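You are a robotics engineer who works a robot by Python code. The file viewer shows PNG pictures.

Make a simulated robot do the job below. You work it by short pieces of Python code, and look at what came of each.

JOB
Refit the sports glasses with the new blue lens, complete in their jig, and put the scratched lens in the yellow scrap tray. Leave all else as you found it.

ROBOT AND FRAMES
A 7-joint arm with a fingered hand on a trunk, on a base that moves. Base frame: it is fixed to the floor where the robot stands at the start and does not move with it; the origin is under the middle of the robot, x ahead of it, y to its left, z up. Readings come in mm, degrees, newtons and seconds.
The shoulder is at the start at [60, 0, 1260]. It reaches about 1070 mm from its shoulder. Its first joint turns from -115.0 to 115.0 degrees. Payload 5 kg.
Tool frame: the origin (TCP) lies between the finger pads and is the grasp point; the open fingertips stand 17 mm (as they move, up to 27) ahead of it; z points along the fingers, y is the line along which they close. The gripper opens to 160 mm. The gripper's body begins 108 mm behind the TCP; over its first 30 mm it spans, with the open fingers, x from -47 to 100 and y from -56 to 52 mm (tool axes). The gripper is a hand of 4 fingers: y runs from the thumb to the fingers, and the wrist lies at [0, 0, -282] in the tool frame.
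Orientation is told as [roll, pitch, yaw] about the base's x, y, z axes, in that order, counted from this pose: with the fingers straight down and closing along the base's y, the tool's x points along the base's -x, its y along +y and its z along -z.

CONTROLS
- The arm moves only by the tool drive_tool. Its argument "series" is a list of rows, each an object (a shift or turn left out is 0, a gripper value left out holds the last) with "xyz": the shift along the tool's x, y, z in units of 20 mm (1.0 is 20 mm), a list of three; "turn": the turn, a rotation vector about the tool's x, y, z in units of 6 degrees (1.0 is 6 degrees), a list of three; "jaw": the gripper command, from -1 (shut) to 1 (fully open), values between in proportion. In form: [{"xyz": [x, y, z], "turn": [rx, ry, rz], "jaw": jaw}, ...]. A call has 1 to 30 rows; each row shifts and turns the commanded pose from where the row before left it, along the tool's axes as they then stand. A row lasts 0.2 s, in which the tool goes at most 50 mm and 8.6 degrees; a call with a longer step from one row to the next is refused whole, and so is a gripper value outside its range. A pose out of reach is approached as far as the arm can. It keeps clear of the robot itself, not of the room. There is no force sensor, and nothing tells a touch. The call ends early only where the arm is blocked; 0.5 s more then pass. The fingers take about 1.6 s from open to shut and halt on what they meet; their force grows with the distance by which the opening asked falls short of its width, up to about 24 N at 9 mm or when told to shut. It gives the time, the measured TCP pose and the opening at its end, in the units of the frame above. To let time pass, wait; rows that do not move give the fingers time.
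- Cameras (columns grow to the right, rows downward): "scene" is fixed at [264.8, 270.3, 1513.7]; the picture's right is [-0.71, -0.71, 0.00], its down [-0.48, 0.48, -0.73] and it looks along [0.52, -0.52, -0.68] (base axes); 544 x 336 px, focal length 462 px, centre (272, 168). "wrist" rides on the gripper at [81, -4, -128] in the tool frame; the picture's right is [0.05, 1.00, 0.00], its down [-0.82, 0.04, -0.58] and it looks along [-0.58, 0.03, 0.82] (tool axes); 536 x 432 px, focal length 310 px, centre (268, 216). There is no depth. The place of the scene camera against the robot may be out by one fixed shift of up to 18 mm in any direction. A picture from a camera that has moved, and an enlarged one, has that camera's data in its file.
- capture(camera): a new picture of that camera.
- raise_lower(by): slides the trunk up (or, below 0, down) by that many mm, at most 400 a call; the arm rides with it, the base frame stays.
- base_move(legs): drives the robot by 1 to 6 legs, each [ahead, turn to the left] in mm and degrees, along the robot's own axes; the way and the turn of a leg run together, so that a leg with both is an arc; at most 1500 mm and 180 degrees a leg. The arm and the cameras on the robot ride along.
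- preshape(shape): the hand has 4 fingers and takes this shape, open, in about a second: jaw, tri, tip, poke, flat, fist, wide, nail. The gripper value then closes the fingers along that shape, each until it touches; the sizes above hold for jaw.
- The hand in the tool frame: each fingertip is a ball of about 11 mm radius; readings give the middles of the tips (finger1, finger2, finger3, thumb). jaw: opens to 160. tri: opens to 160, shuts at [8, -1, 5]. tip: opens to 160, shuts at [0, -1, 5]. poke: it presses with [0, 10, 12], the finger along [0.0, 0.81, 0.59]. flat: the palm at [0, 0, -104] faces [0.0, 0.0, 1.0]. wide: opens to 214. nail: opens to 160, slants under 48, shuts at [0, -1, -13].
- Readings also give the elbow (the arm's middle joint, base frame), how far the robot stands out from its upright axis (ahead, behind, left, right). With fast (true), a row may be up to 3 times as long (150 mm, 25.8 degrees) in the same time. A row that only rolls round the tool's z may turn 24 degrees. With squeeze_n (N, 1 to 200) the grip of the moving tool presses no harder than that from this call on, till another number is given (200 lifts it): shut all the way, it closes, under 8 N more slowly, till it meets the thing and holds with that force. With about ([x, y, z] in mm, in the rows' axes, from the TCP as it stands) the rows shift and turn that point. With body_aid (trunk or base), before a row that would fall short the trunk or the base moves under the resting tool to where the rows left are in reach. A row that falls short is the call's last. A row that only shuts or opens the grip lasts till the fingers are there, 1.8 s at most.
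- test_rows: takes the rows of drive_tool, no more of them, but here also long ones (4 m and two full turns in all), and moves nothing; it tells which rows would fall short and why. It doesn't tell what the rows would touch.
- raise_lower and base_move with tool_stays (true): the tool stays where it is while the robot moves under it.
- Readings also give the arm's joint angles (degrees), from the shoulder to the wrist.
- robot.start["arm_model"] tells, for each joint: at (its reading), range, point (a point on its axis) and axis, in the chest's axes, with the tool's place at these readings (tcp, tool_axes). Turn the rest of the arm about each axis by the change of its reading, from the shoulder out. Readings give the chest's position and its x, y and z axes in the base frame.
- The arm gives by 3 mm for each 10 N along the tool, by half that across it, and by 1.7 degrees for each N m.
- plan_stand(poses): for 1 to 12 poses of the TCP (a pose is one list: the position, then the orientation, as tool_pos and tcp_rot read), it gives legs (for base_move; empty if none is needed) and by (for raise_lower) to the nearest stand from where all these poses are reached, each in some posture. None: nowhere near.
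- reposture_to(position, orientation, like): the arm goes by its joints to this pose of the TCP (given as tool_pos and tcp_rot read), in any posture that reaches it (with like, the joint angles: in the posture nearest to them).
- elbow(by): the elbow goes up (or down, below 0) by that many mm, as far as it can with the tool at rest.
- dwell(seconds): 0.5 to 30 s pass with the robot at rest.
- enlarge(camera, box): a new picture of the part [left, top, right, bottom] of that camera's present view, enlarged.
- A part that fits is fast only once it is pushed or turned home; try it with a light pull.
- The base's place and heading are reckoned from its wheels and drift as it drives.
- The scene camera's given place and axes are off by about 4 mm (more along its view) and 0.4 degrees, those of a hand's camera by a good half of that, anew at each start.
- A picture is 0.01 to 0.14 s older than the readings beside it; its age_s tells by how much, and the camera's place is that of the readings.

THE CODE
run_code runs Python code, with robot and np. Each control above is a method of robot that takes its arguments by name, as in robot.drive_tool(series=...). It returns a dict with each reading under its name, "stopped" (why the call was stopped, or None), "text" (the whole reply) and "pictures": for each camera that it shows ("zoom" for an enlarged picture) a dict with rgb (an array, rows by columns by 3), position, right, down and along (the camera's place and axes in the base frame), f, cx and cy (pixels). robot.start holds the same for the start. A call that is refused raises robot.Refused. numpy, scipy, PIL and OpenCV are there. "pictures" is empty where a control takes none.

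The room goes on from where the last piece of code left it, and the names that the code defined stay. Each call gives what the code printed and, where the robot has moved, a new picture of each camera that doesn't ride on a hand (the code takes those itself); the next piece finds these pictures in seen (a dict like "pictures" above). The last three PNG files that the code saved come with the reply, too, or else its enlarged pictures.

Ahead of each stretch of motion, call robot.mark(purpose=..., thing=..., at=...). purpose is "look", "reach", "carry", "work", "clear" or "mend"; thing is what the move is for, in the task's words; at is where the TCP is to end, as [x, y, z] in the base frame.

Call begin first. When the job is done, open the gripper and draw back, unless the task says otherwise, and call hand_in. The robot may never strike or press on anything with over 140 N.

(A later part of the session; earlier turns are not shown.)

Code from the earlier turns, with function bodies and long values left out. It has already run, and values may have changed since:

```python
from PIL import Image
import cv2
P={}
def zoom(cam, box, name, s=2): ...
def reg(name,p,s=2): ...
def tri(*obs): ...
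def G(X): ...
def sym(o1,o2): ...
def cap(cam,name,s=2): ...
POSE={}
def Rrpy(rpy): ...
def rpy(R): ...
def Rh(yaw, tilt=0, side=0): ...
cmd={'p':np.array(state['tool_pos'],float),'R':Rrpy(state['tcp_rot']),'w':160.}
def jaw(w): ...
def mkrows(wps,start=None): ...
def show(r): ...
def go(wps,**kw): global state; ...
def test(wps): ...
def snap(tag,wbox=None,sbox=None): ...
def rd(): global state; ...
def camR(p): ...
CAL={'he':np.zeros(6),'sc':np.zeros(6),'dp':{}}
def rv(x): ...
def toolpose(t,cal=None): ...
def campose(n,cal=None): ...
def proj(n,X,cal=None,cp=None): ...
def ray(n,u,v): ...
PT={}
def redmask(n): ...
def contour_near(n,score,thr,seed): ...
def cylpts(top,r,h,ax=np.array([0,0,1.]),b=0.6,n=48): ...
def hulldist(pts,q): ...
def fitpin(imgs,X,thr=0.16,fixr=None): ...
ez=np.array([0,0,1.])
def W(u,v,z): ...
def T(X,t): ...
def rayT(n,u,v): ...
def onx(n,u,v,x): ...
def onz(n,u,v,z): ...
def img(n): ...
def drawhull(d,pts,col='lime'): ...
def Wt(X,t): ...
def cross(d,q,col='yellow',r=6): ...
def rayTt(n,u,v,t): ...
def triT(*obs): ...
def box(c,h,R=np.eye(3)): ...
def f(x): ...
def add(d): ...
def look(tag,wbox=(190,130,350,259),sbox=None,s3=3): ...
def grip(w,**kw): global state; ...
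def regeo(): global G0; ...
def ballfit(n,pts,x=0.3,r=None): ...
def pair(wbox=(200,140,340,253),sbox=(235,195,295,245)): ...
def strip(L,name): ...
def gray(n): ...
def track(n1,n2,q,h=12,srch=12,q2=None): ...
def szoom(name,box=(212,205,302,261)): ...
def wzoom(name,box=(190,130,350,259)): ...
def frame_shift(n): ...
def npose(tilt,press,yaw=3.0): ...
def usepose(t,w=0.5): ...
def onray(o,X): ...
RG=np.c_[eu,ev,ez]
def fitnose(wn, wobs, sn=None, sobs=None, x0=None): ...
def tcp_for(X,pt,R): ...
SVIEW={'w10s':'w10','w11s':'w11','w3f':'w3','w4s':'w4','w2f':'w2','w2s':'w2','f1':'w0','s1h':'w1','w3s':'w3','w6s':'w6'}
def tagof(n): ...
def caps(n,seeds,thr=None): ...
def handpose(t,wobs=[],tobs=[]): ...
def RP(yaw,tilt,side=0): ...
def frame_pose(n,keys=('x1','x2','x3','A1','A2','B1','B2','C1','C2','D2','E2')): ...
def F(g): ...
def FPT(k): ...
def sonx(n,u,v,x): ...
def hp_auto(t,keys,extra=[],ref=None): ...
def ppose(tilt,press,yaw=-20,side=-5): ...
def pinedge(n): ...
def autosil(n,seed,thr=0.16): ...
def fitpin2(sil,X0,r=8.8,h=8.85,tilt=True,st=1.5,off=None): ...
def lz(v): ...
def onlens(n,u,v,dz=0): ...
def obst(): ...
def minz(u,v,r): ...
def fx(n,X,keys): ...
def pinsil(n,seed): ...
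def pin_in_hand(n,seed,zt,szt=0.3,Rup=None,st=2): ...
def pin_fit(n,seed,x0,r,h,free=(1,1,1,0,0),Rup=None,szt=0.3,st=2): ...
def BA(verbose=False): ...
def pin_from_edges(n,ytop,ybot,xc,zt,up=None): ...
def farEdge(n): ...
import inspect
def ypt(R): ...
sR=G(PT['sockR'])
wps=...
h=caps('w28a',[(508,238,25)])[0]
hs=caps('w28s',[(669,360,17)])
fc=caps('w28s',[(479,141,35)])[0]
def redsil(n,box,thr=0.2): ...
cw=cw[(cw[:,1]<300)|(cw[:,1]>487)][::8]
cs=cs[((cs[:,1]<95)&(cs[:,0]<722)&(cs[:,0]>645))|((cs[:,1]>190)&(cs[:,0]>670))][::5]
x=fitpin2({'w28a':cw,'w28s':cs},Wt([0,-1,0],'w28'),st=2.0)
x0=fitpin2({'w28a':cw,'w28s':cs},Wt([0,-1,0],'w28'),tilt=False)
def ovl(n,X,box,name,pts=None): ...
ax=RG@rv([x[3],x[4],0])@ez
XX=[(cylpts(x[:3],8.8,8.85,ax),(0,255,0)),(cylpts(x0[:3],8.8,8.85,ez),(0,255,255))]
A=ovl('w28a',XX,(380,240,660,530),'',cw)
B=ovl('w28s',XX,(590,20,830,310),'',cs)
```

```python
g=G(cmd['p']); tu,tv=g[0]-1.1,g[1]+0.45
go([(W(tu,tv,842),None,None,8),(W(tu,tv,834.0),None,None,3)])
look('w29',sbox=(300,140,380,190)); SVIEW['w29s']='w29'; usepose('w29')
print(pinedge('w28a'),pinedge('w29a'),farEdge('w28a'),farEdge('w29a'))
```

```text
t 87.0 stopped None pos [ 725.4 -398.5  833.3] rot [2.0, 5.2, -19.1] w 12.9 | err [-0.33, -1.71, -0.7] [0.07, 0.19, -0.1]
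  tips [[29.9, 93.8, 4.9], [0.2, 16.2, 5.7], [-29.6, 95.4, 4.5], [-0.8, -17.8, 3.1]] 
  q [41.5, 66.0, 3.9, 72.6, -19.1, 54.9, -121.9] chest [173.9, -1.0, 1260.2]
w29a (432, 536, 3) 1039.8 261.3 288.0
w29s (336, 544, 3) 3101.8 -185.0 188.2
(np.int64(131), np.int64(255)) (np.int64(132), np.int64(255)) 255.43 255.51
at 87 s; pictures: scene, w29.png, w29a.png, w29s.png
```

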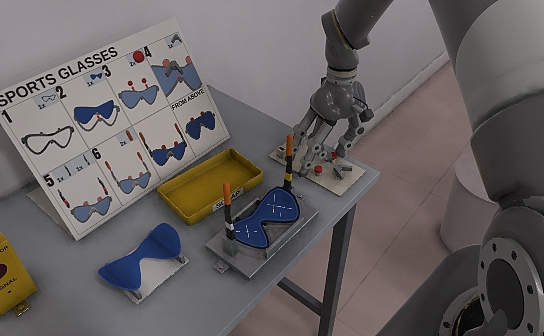

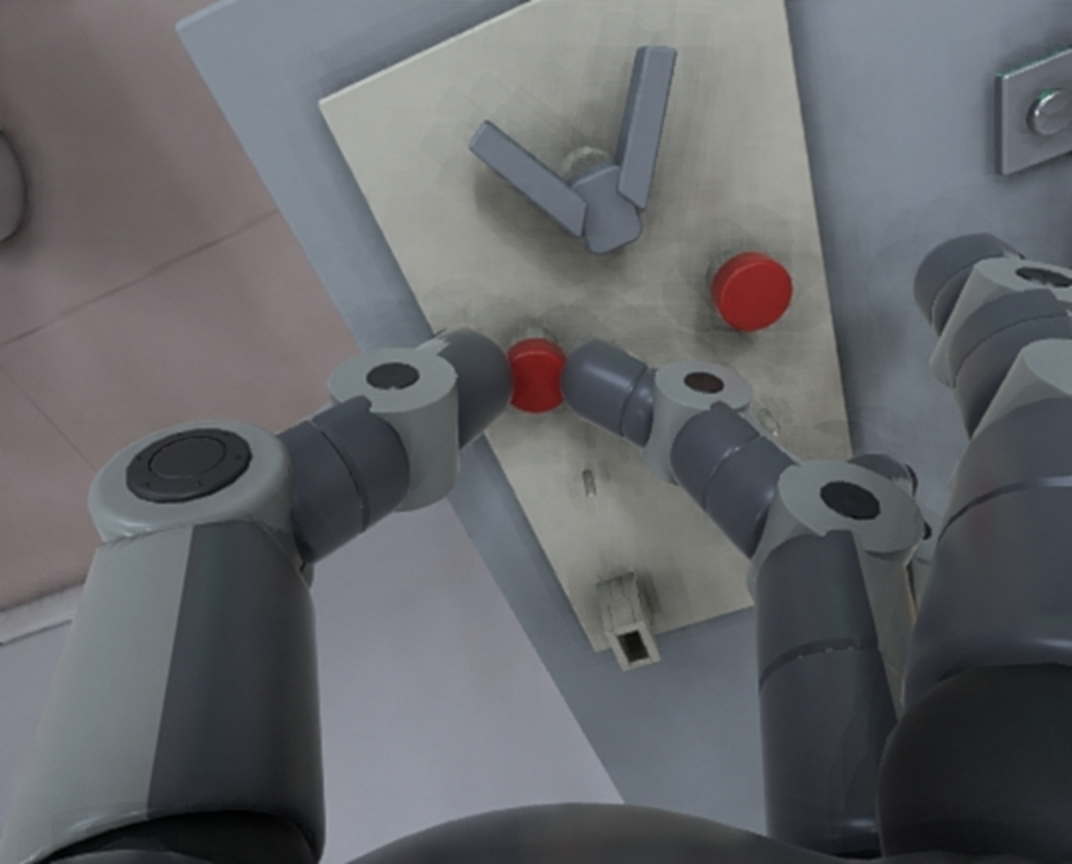

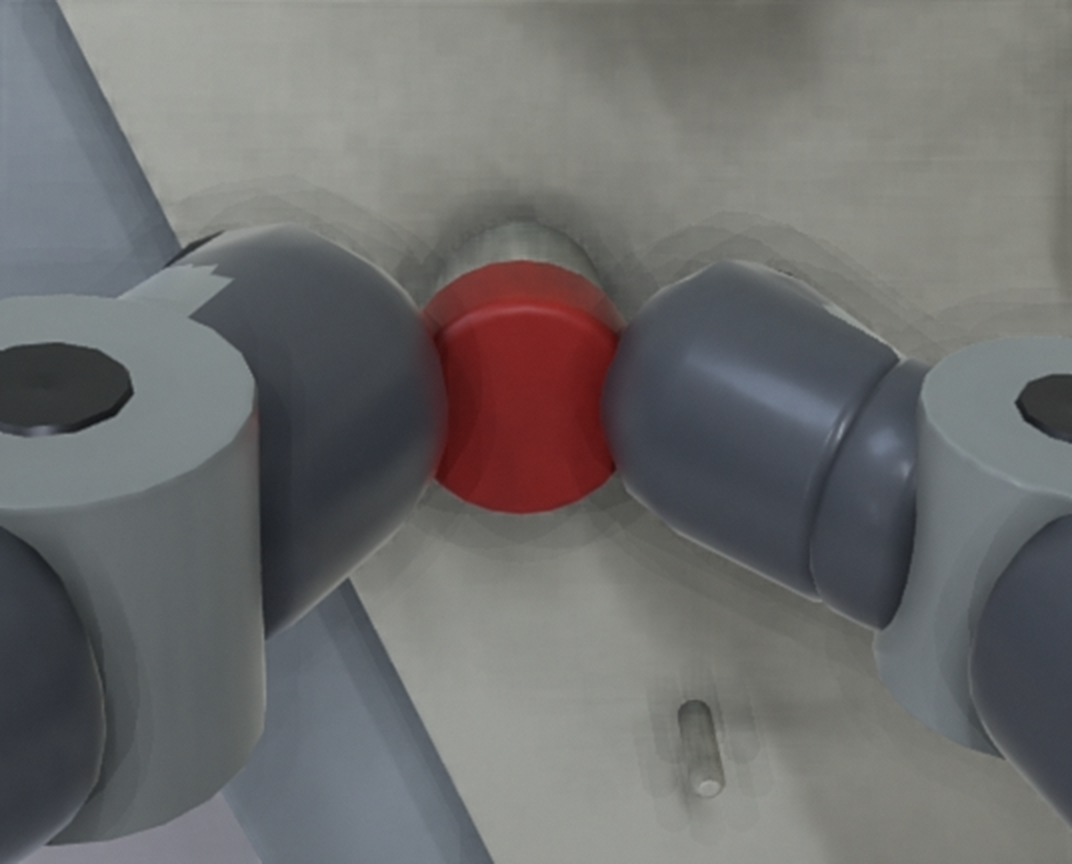

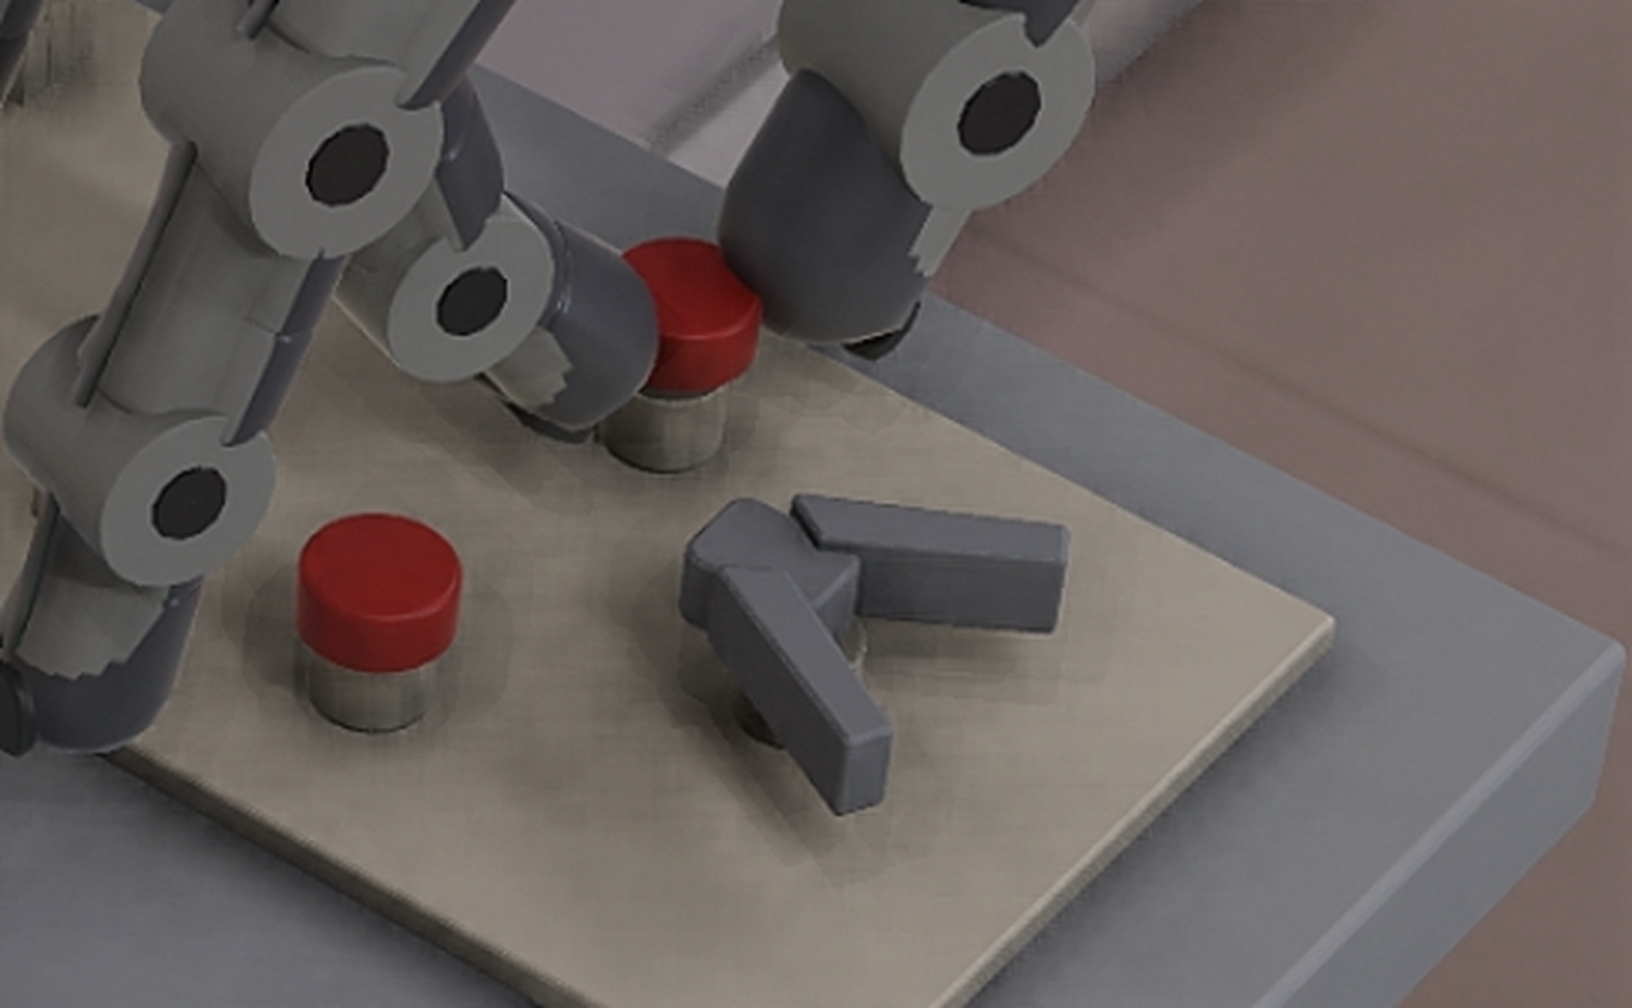

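```python
g=G(cmd['p'])
go([(W(g[0],g[1],831.3),None,None,3)])
PINL_HOLD=dict(cmd)
print(farEdge('w29a')); wzoom('tmp'); print(farEdge('tmp'))
robot.mark(purpose='clear',thing='left red pin',at=[float(x) for x in W(g[0],g[1],900)])
grip(28)
go([(W(g[0],g[1],846),None,None,8),(W(g[0],g[1],900),None,None,30)])
look('w30',sbox=(300,140,380,190)); SVIEW['w30s']='w30'; usepose('w30')
zoom('scene',[222,192,282,229],'k1',3)
```

```text
t 87.5 stopped None pos [ 725.5 -398.1  829.8] rot [2.0, 5.2, -19.1] w 12.9 | err [-0.23, -1.31, -1.5] [0.07, 0.19, -0.1]
  tips [[29.9, 93.8, 4.9], [0.2, 16.2, 5.7], [-29.6, 95.4, 4.5], [-0.8, -17.8, 3.1]] 
  q [41.5, 66.3, 3.9, 72.4, -19.1, 54.8, -121.9] chest [173.9, -1.0, 1260.2]
255.51
255.52
t 89.0 stopped None pos [ 725.5 -398.2  830.1] rot [2.0, 5.2, -19.1] w 29.1 | err [-0.23, -1.41, -1.2] [0.07, 0.19, -0.1]
  tips [[30.2, 119.7, -10.8], [-0.1, 25.3, 6.1], [-30.6, 121.5, -11.5], [0.2, -26.7, 3.5]] 
  q [41.5, 66.3, 3.9, 72.5, -19.1, 54.8, -121.9] chest [173.8, -0.9, 1260.2]
t 90.4 stopped None pos [ 724.6 -396.9  899.5] rot [2.0, 5.1, -19.1] w 29.1 | err [-1.13, -0.11, -0.5] [0.03, 0.09, -0.1]
  tips [[29.7, 118.8, -10.1], [-0.1, 25.3, 6.1], [-30.3, 124.6, -14.9], [0.2, -26.7, 3.5]] 
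  q [41.7, 58.8, 4.2, 75.9, -20.2, 59.6, -123.3] chest [174.0, -1.0, 1260.1]
w30a (432, 536, 3) 1039.8 261.3 288.0
w30s (336, 544, 3) 3101.8 -185.0 188.2
k1 (336, 544, 3) 4185.0 453.3 -217.3
at 90 s; pictures: scene, w30a.png, w30s.png, k1.png
```

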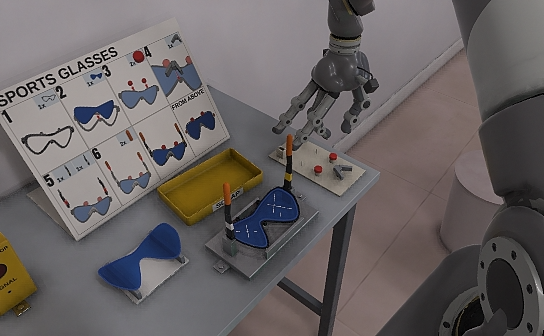

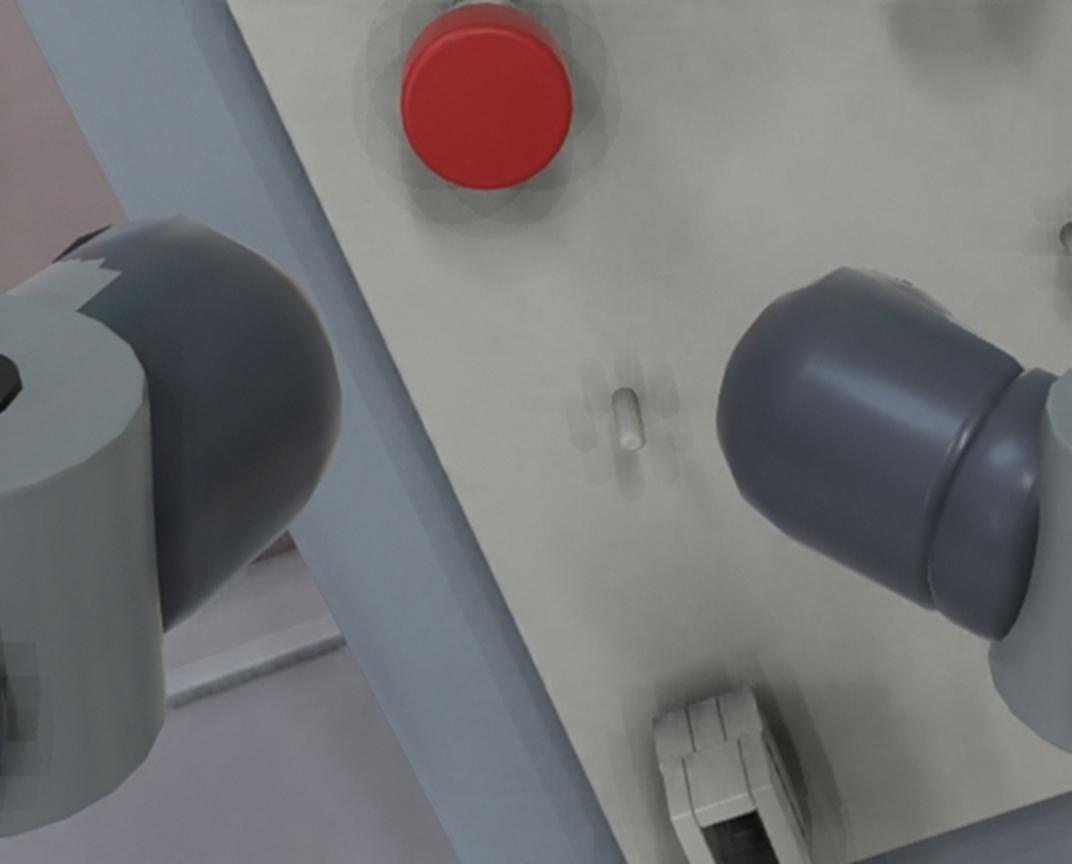

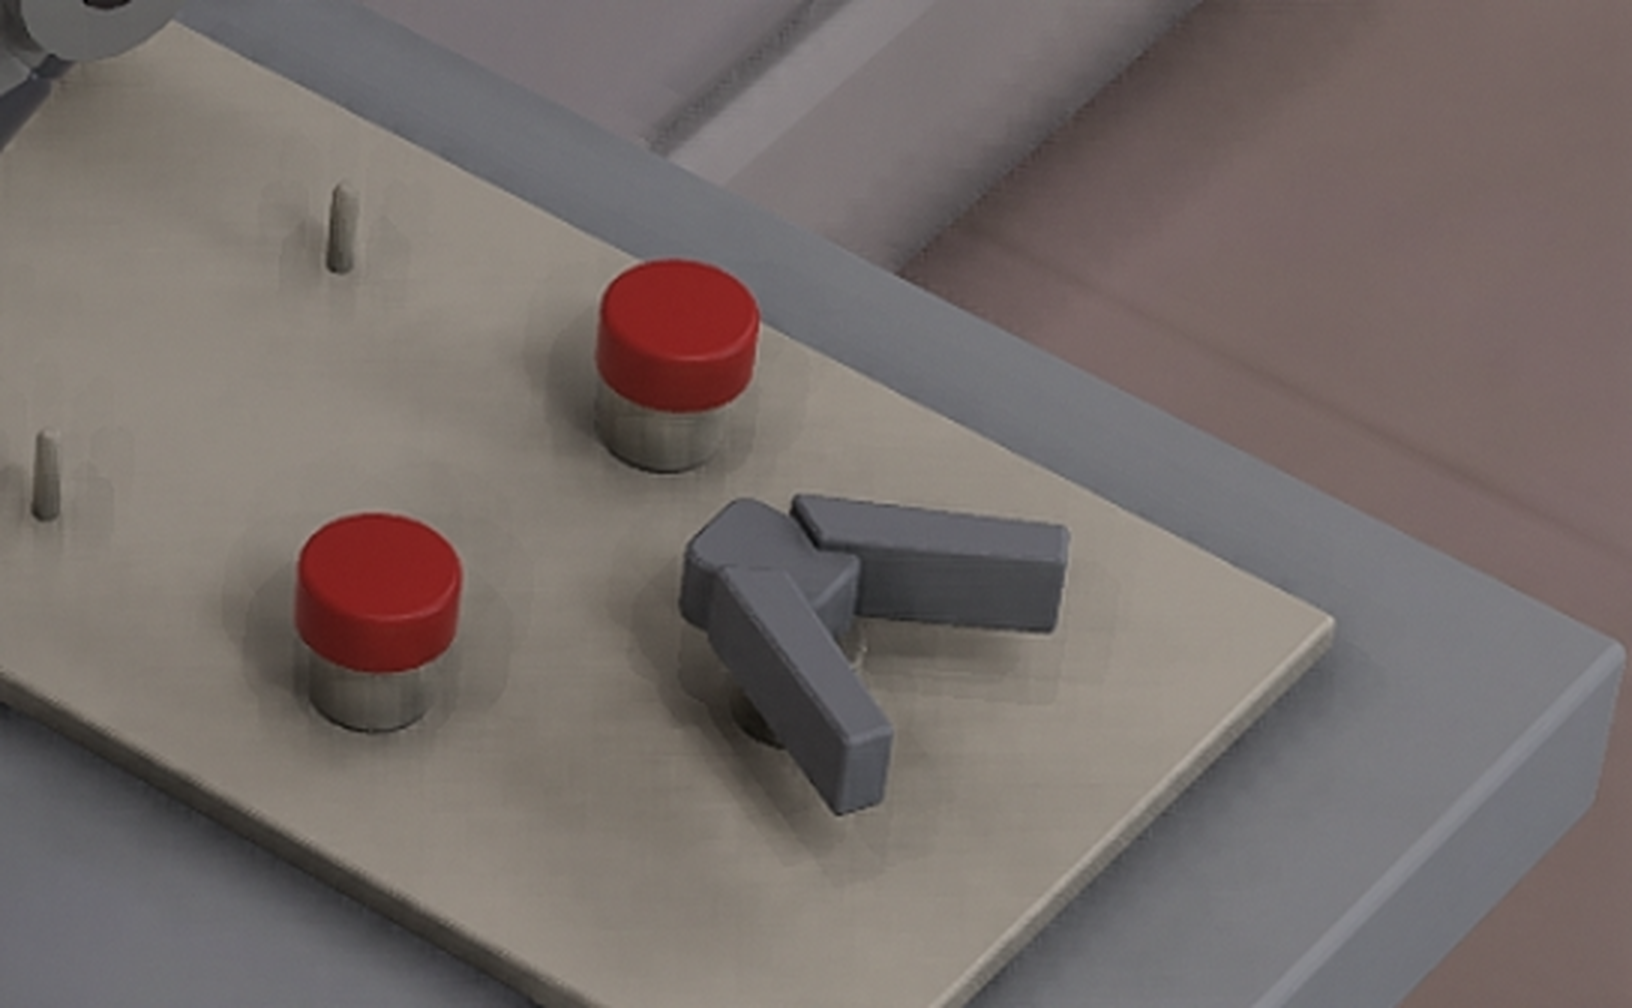

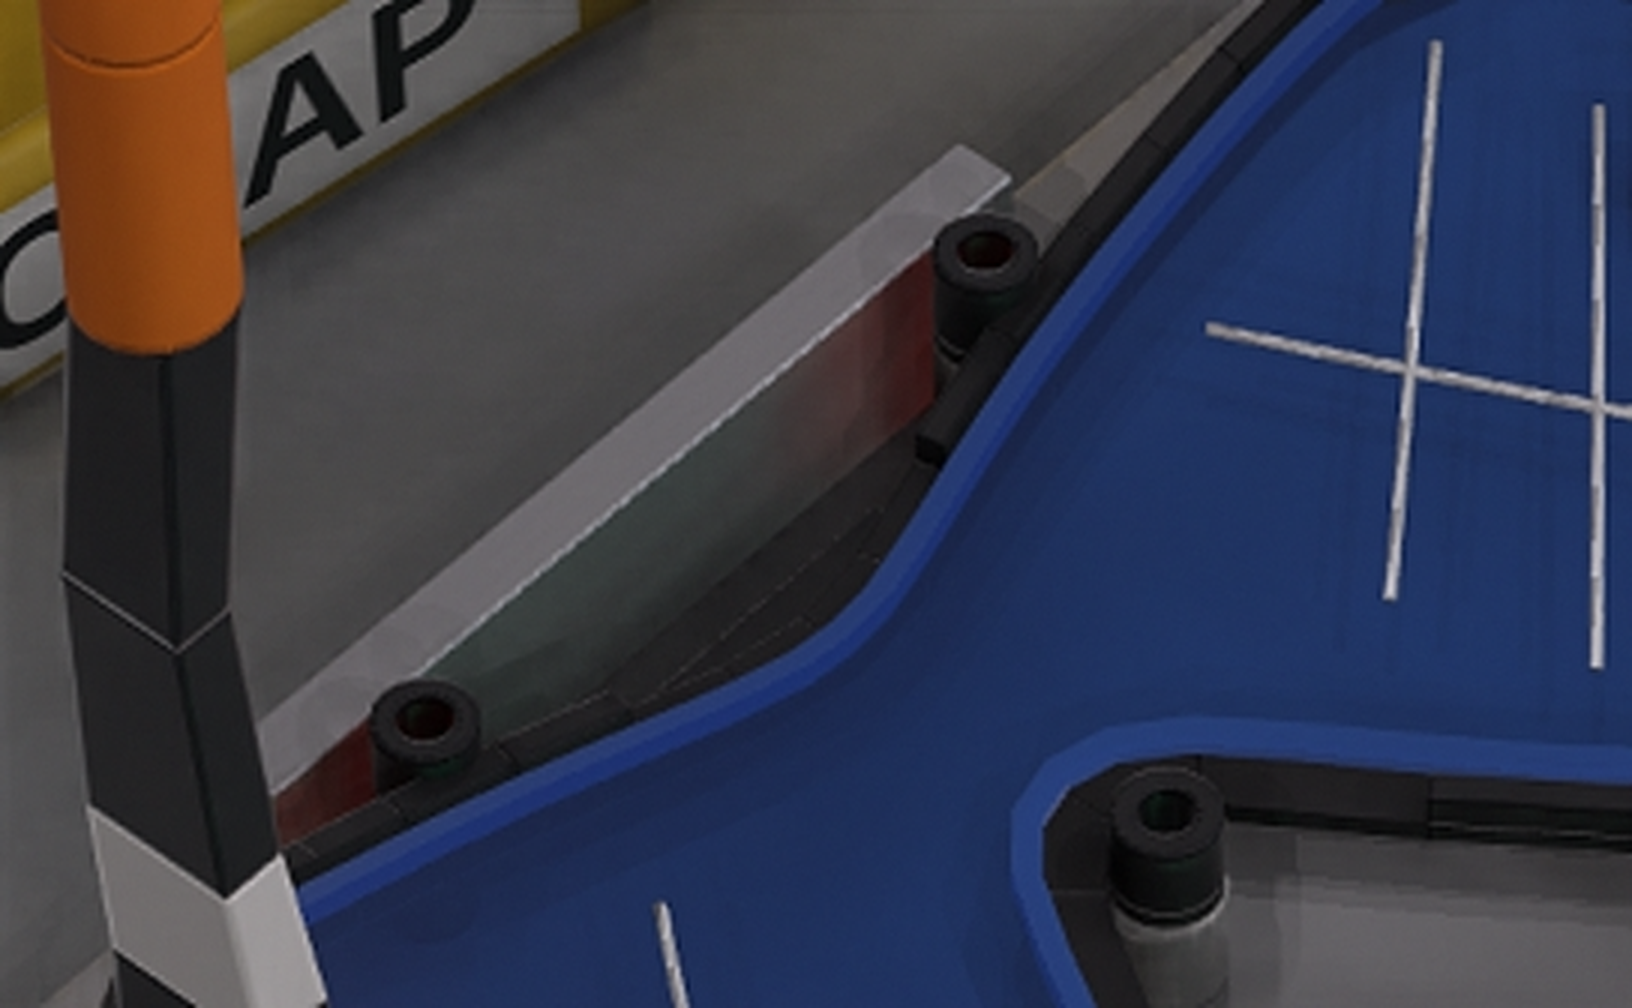

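```python
def enh(n,box,s=3,gain=2.2,gam=0.75):
    im=np.array(img(n)).astype(float)[box[1]:box[3],box[0]:box[2]]
    im=np.clip((im/255*gain)**gam*255,0,255).astype(np.uint8)
    return cv2.resize(im,None,fx=s,fy=s,interpolation=cv2.INTER_CUBIC)
zoom('scene',[245,205,275,224],'k2',3)
Image.fromarray(enh('k2',(0,0,1632,1008),1,1.8)).save('k2e.png')
zoom('scene',[90,215,200,310],'k3',3)
zoom('scene',[120,240,180,285],'k4',3)
```

```text
k2 (336, 544, 3) 7385.2 464.0 -576.0
k3 (336, 544, 3) 1632.5 721.2 -166.2
k4 (336, 544, 3) 3446.4 1182.9 -537.6
at 90 s; pictures: k2e.png, k3.png, k4.png
```

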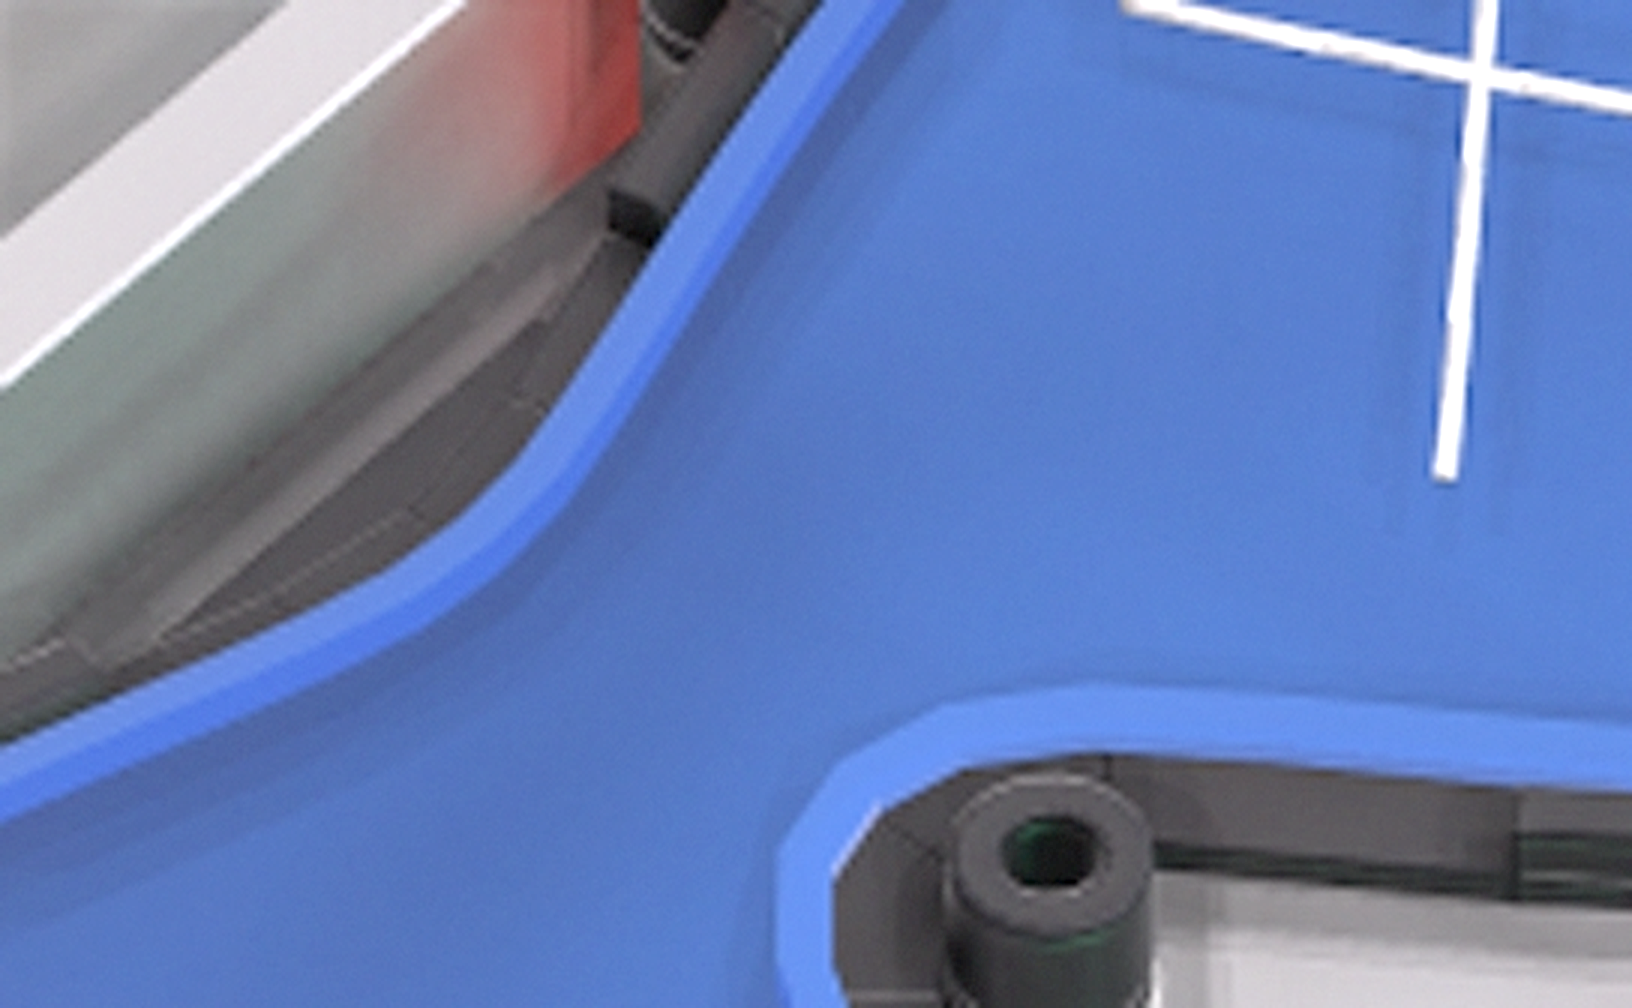

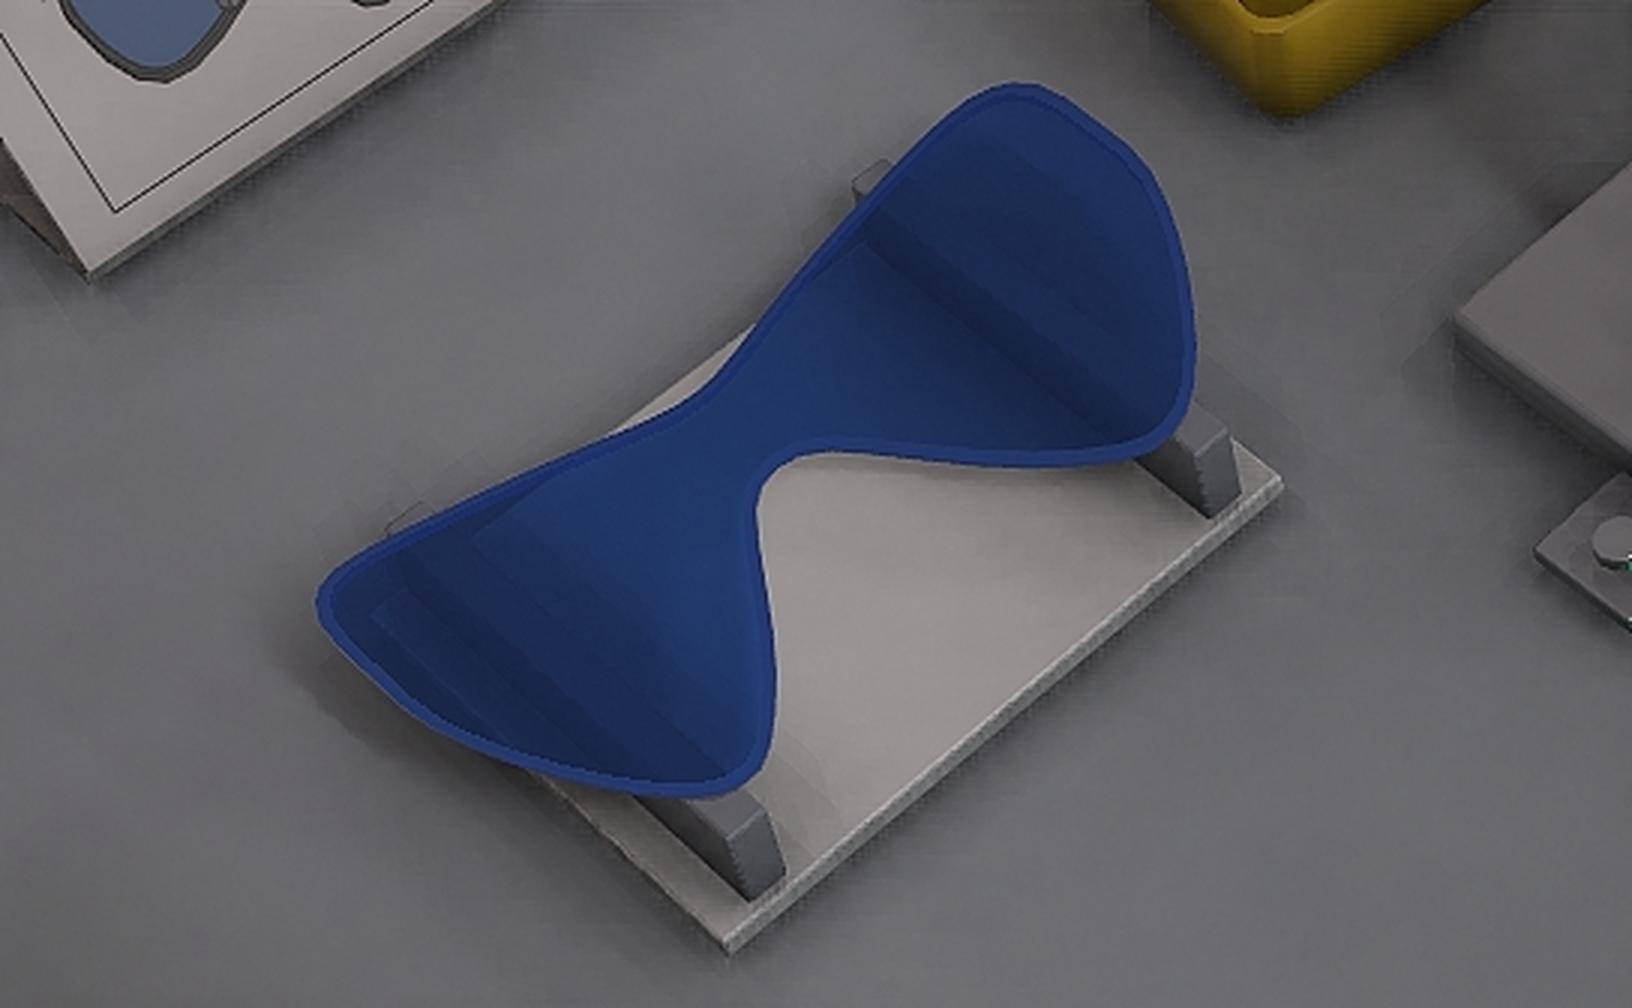

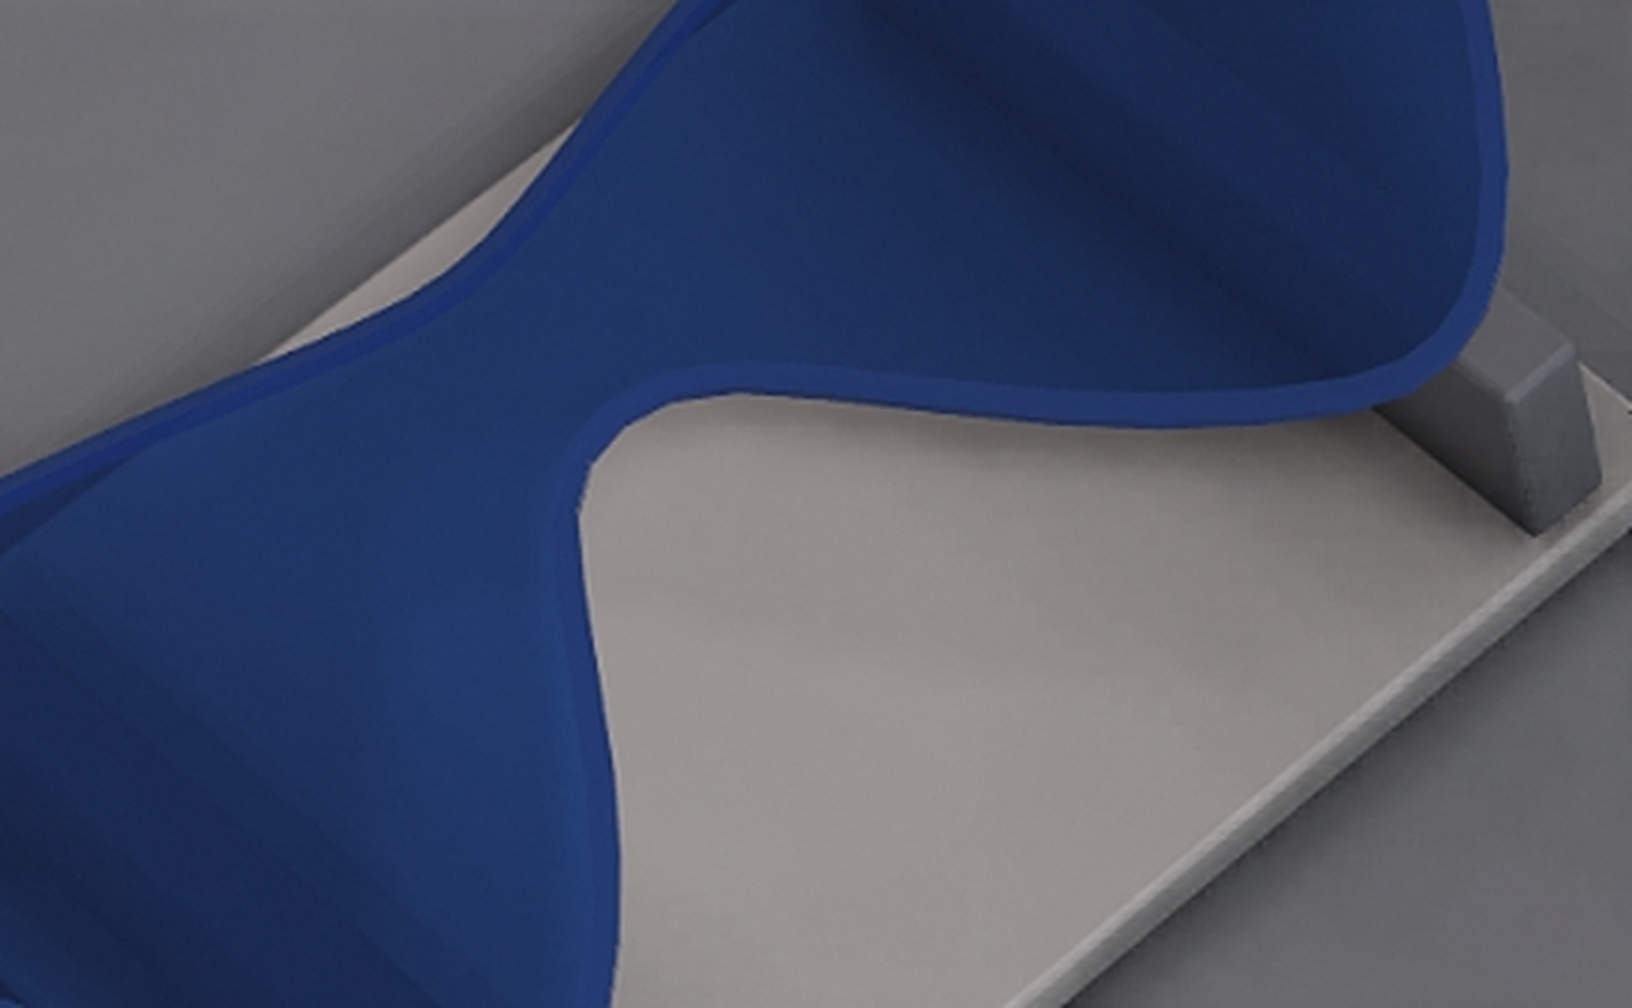

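```python
for t in POSE: print(t,np.round(G(POSE[t]['cmdp']),1),ypt(POSE[t]['cmdR']),POSE[t].get('tips'))
print({k:(P[k]['rgb'].shape,P[k]['s'],round(P[k]['f'])) for k in P})
print(SVIEW)
print({k:np.round(v,2) for k,v in PT.items() if k.startswith('T:')})
print({k:np.round(G(v),2) for k,v in PT.items() if not k.startswith('T:')})
zoom('scene',[305,112,365,149],'k5',3)
```

```text
[29.8, 124.9, -15.0], [0.0, 24.6, 6.1], [-29.4, 123.5, -12.8], [-0.2, -25.9, 3.5]]
w22 [  0.1  29.4 884.8] [57.9  0.   5.2] [[29.8, 124.9, -15.0], [0.0, 24.6, 6.1], [-30.3, 122.1, -12.3], [-0.2, -25.9, 3.5]]
w23 [ -0.   30.6 846. ] [58.  2.  5.] [[29.8, 123.6, -15.1], [0.1, 23.2, 6.9], [-30.4, 118.8, -10.1], [0.0, -25.3, 4.0]]
w24 [ -0.   30.6 846. ] [58.  2.  5.] [[29.8, 123.6, -15.1], [0.1, 23.2, 6.9], [-30.4, 118.8, -10.1], [0.0, -25.3, 4.0]]
w25 [ -0.3  30.2 846. ] [58.  2.  5.] [[30.4, 100.1, 3.6], [0.2, 16.2, 5.7], [-30.6, 100.5, 2.5], [-0.8, -17.8, 3.1]]
w26 [ -0.8  29.1 844.8] [58.   6.5  5. ] [[30.0, 95.1, 4.7], [0.2, 16.2, 5.7], [-29.6, 95.4, 4.5], [-0.8, -17.8, 3.1]]
w27 [ -0.5  29.7 850.8] [58.  2.  5.] [[29.9, 93.8, 4.9], [0.2, 16.2, 5.7], [-29.6, 95.4, 4.5], [-0.8, -17.8, 3.1]]
w28 [ -29.8 -253.2  855. ] [66.   2.   5.1] [[29.9, 93.8, 4.9], [0.2, 16.2, 5.7], [-29.6, 95.4, 4.5], [-0.8, -17.8, 3.1]]
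w29 [ -30.3 -253.   833.6] [66.   2.   5.1] [[29.9, 93.8, 4.9], [0.2, 16.2, 5.7], [-29.6, 95.4, 4.5], [-0.8, -17.8, 3.1]]
w30 [ -30.7 -252.2  899.8] [65.9  2.   5.1] [[29.7, 118.8, -10.1], [-0.1, 25.3, 6.1], [-30.3, 124.6, -14.9], [0.2, -26.7, 3.5]]
{'wa': ((432, 536, 3), 2, 1118), 'wb': ((432, 536, 3), 2, 1110), 'sa': ((336, 544, 3), 3, 969), 'j1': ((336, 544, 3), 2, 1939), 'j2': ((336, 544, 3), 2, 2068), 'l1': ((336, 544, 3), 2, 1632), 'h1': ((336, 544, 3), 2, 912), 'j3': ((336, 544, 3), 3, 2770), 'wc': ((432, 536, 3), 2, 2064), 'j4': ((336, 544, 3), 3, 2770), 'f1': ((336, 544, 3), 2, 2770), 'f2': ((336, 544, 3), 3, 1108), 'wd': ((432, 536, 3), 2, 1341), 'w1': ((432, 536, 3), 2, 310), 's1': ((336, 544, 3), 3, 2770), 'w1a': ((432, 536, 3), 2, 865), 'w1b': ((432, 536, 3), 2, 958), 's1h': ((336, 544, 3), 3, 940), 'w2': ((432, 536, 3), 2, 310), 'w2z': ((432, 536, 3), 2, 894), 'w2s': ((336, 544, 3), 3, 775), 'w2a': ((432, 536, 3), 2, 1109), 'w2b': ((432, 536, 3), 2, 1109), 'w2f': ((336, 544, 3), 3, 2770), 'w2c': ((432, 536, 3), 2, 1040), 'w0': ((432, 536, 3), 2, 310), 'w3': ((432, 536, 3), 2, 310), 'w3a': ((432, 536, 3), 2, 925), 'w3s': ((336, 544, 3), 3, 738), 'w3b': ((432, 536, 3), 2, 832), 'w3c': ((432, 536, 3), 2, 1490), 'w3d': ((432, 536, 3), 2, 792), 'w3e': ((432, 536, 3), 2, 979), 'w3f': ((336, 544, 3), 3, 2770), 'w4': ((432, 536, 3), 2, 310), 'w4a': ((432, 536, 3), 2, 1040), 'w4s': ((336, 544, 3), 3, 2770), 'w5': ((432, 536, 3), 2, 310), 'w5a': ((432, 536, 3), 2, 1040), 'w5s': ((336, 544, 3), 3, 2770), 'w6': ((432, 536, 3), 2, 310), 'w6a': ((432, 536, 3), 2, 1040), 'w6s': ((336, 544, 3), 3, 2770), 'w7': ((432, 536, 3), 2, 310), 'w7a': ((432, 536, 3), 2, 1040), 'w8': ((432, 536, 3), 2, 310), 'w8a': ((432, 536, 3), 2, 1040), 'w8s': ((336, 544, 3), 3, 2770), 'jl': ((336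, 544, 3), 3, 2770), 'jr': ((336, 544, 3), 3, 2770), 'jrw': ((432, 536, 3), 2, 1664), 'jl2': ((336, 544, 3), 3, 2770), 'ybox': ((336, 544, 3), 2, 1337), 'board': ((336, 544, 3), 3, 674), 't1': ((336, 544, 3), 3, 2770), 't2': ((336, 544, 3), 3, 2770), 't3': ((336, 544, 3), 3, 2770), 't4': ((336, 544, 3), 3, 2770), 't5': ((336, 544, 3), 3, 2770), 't6': ((336, 544, 3), 3, 2770), 't7': ((336, 544, 3), 3, 2770), 't8': ((336, 544, 3), 3, 2770), 'w9': ((432, 536, 3), 2, 310), 'w9a': ((432, 536, 3), 2, 1383), 'w9s': ((336, 544, 3), 3, 3231), 'w10': ((432, 536, 3), 2, 310), 'w10a': ((432, 536, 3), 2, 1383), 'w10s': ((336, 544, 3), 3, 2770), 'w10b': ((432, 536, 3), 2, 1278), 'w11': ((432, 536, 3), 2, 310), 'w11a': ((432, 536, 3), 2, 1383), 'w11s': ((336, 544, 3), 3, 2770), 'w11b': ((432, 536, 3), 2, 1278), 'w12': ((432, 536, 3), 2, 310), 'w12a': ((432, 536, 3), 2, 1383), 'w12s': ((336, 544, 3), 3, 2770), 'w12b': ((432, 536, 3), 2, 1278), 'w13': ((432, 536, 3), 2, 310), 'w13a': ((432, 536, 3), 2, 1383), 'w13s': ((336, 544, 3), 3, 3877), 'w14': ((432, 536, 3), 2, 310), 'w14a': ((432, 536, 3), 2, 1278), 'w14s': ((336, 544, 3), 3, 3525), 'w15': ((432, 536, 3), 2, 310), 'w15a': ((432, 536, 3), 2, 1278), 'w15s': ((336, 544, 3), 3, 2770), 'w16': ((432, 536, 3), 2, 310), 'w16a': ((432, 536, 3), 2, 1278), 'w16s': ((336, 544, 3), 3, 1149), 'p0': ((432, 536, 3), 2, 1383), 's0': ((336, 544, 3), 3, 2770), 'p1': ((432, 536, 3), 2, 1383), 'p2': ((432, 536, 3), 2, 1383), 's2': ((336, 544, 3), 3, 2770), 'p3': ((432, 536, 3), 2, 1383), 's3': ((336, 544, 3), 3, 2770), 'w17': ((432, 536, 3), 2, 310), 'w17a': ((432, 536, 3), 2, 1838), 'w17s': ((336, 544, 3), 3, 4562), 'p4': ((432, 536, 3), 2, 1383), 's4': ((336, 544, 3), 3, 2770), 's5': ((336, 544, 3), 3, 2770), 'w18': ((432, 536, 3), 2, 310), 'w18a':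 ((432, 536, 3), 2, 1278), 'w18s': ((336, 544, 3), 3, 2770), 'w19': ((432, 536, 3), 2, 310), 'w19a': ((432, 536, 3), 2, 1118), 'w19s': ((336, 544, 3), 3, 2770), 'w20': ((432, 536, 3), 2, 310), 'w20a': ((432, 536, 3), 2, 1118), 'w20s': ((336, 544, 3), 3, 2770), 'w21': ((432, 536, 3), 2, 310), 'w21a': ((432, 536, 3), 2, 1278), 'w21s': ((336, 544, 3), 3, 2770), 'w22': ((432, 536, 3), 2, 310), 'w22a': ((432, 536, 3), 2, 1278), 'w22s': ((336, 544, 3), 3, 2770), 'w23': ((432, 536, 3), 2, 310), 'w23a': ((432, 536, 3), 2, 1278), 'w23s': ((336, 544, 3), 3, 2770), 'w24': ((432, 536, 3), 2, 310), 'w24a': ((432, 536, 3), 2, 1040), 'w25': ((432, 536, 3), 2, 310), 'w25a': ((432, 536, 3), 2, 1040), 'w26': ((432, 536, 3), 2, 310), 'w26a': ((432, 536, 3), 2, 1040), 'w27': ((432, 536, 3), 2, 310), 'w27a': ((432, 536, 3), 2, 1040), 'w28': ((432, 536, 3), 2, 310), 'w28a': ((432, 536, 3), 2, 1040), 'w28s': ((336, 544, 3), 3, 3102), 'w29': ((432, 536, 3), 2, 310), 'w29a': ((432, 536, 3), 2, 1040), 'w29s': ((336, 544, 3), 3, 3102), 'tmp': ((432, 536, 3), 2, 1040), 'w30': ((432, 536, 3), 2, 310), 'w30a': ((432, 536, 3), 2, 1040), 'w30s': ((336, 544, 3), 3, 3102), 'k1': ((336, 544, 3), 3, 4185), 'k2': ((336, 544, 3), 3, 7385), 'k3': ((336, 544, 3), 3, 1632), 'k4': ((336, 544, 3), 3, 3446)}
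{'w10s': 'w10', 'w11s': 'w11', 'w3f': 'w3', 'w4s': 'w4', 'w2f': 'w2', 'w2s': 'w2', 'f1': 'w0', 's1h': 'w1', 'w3s': 'w3', 'w6s': 'w6', 'w12s': 'w12', 'w13s': 'w13', 'w14s': 'w14', 'w15s': 'w15', 'w16s': 'w16', 'w17s': 'w17', 'w18s': 'w18', 'w19s': 'w19', 'w20s': 'w20', 'w21s': 'w21', 'w22s': 'w22', 'w23s': 'w23', 'w28s': 'w28', 'w29s': 'w29', 'w30s': 'w30'}
{'T:f2cap': array([ 10.67,  34.74, -15.64]), 'T:thcap': array([ 13.31, -29.65, -22.18]), 'T:f2open': array([ 10.5 ,  86.52, -22.47]), 'T:f1open': array([ 41.04,  87.15, -22.84]), 'T:Ltto': array([ 21.65, -23.21,  -4.3 ]), 'T:nailc': array([ -0.1 , -25.53,   9.64]), 'T:th22': array([ 13.31, -35.68, -22.37]), 'T:f22': array([ 10.87,  43.64, -16.72])}
{'sockF': array([ -66.45, -224.91,  821.44]), 'sockR': array([ -29.49, -252.96,  821.49]), 'sockL': array([ -29.38, -197.  ,  821.38]), 'hc1': array([-103.89, -276.27,  810.01]), 'hc2': array([-103.83, -173.33,  809.58]), 'hc3': array([  95.22, -173.42,  809.47]), 'x1': array([-45.78, -46.2 , 839.22]), 'x2': array([-32.17, -41.28, 837.5 ]), 'x3': array([-38.33,  42.57, 837.6 ]), 'A1': array([-59.15, -29.87, 834.68]), 'A2': array([-31.2 , -63.9 , 846.71]), 'B1': array([-43.12, -25.93, 833.65]), 'B2': array([-17.22, -62.06, 845.69]), 'C1': array([-67.26, -53.86, 842.17]), 'C2': array([-17.09, -36.03, 835.88]), 'D1': array([-55.27,  56.28, 843.17]), 'D2': array([-23.1 ,  30.07, 834.37]), 'E1': array([-25.03,  60.16, 844.52]), 'E2': array([-49.22,  28.26, 833.89]), 'redR': array([  0.02, -30.02, 845.19]), 'redL': array([ -0.02,  30.02, 845.24]), 'topR': array([-34.38, -79.83, 993.23]), 'fwall': array([-96.43, -54.72, 836.35]), 'rect': array([  80.82, -197.9 ,  832.76]), 'boss': array([-43.31,   0.46, 833.95]), 'wallB': array([ 10.59, -39.94, 833.45]), 'wallF': array([  5.63, -39.84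, 833.65]), 'bossR': array([ -0.04, -30.48, 837.1 ]), 'jigc': array([ -97.78, -103.93,  815.78]), 'boss2': array([-44.33,   0.36, 834.53]), 'wallLB': array([ 11.5 ,  39.65, 831.31]), 'pinL2': array([ -0.62,  29.86, 845.49]), 'x1c': array([-45.75, -47.43, 838.99]), 'x2c': array([-31.94, -42.78, 837.07]), 'D2c': array([-23.2 ,  28.74, 833.78])}
k5 (336, 544, 3) 4185.0 -299.2 508.0
at 90 s; pictures: k5.png
```

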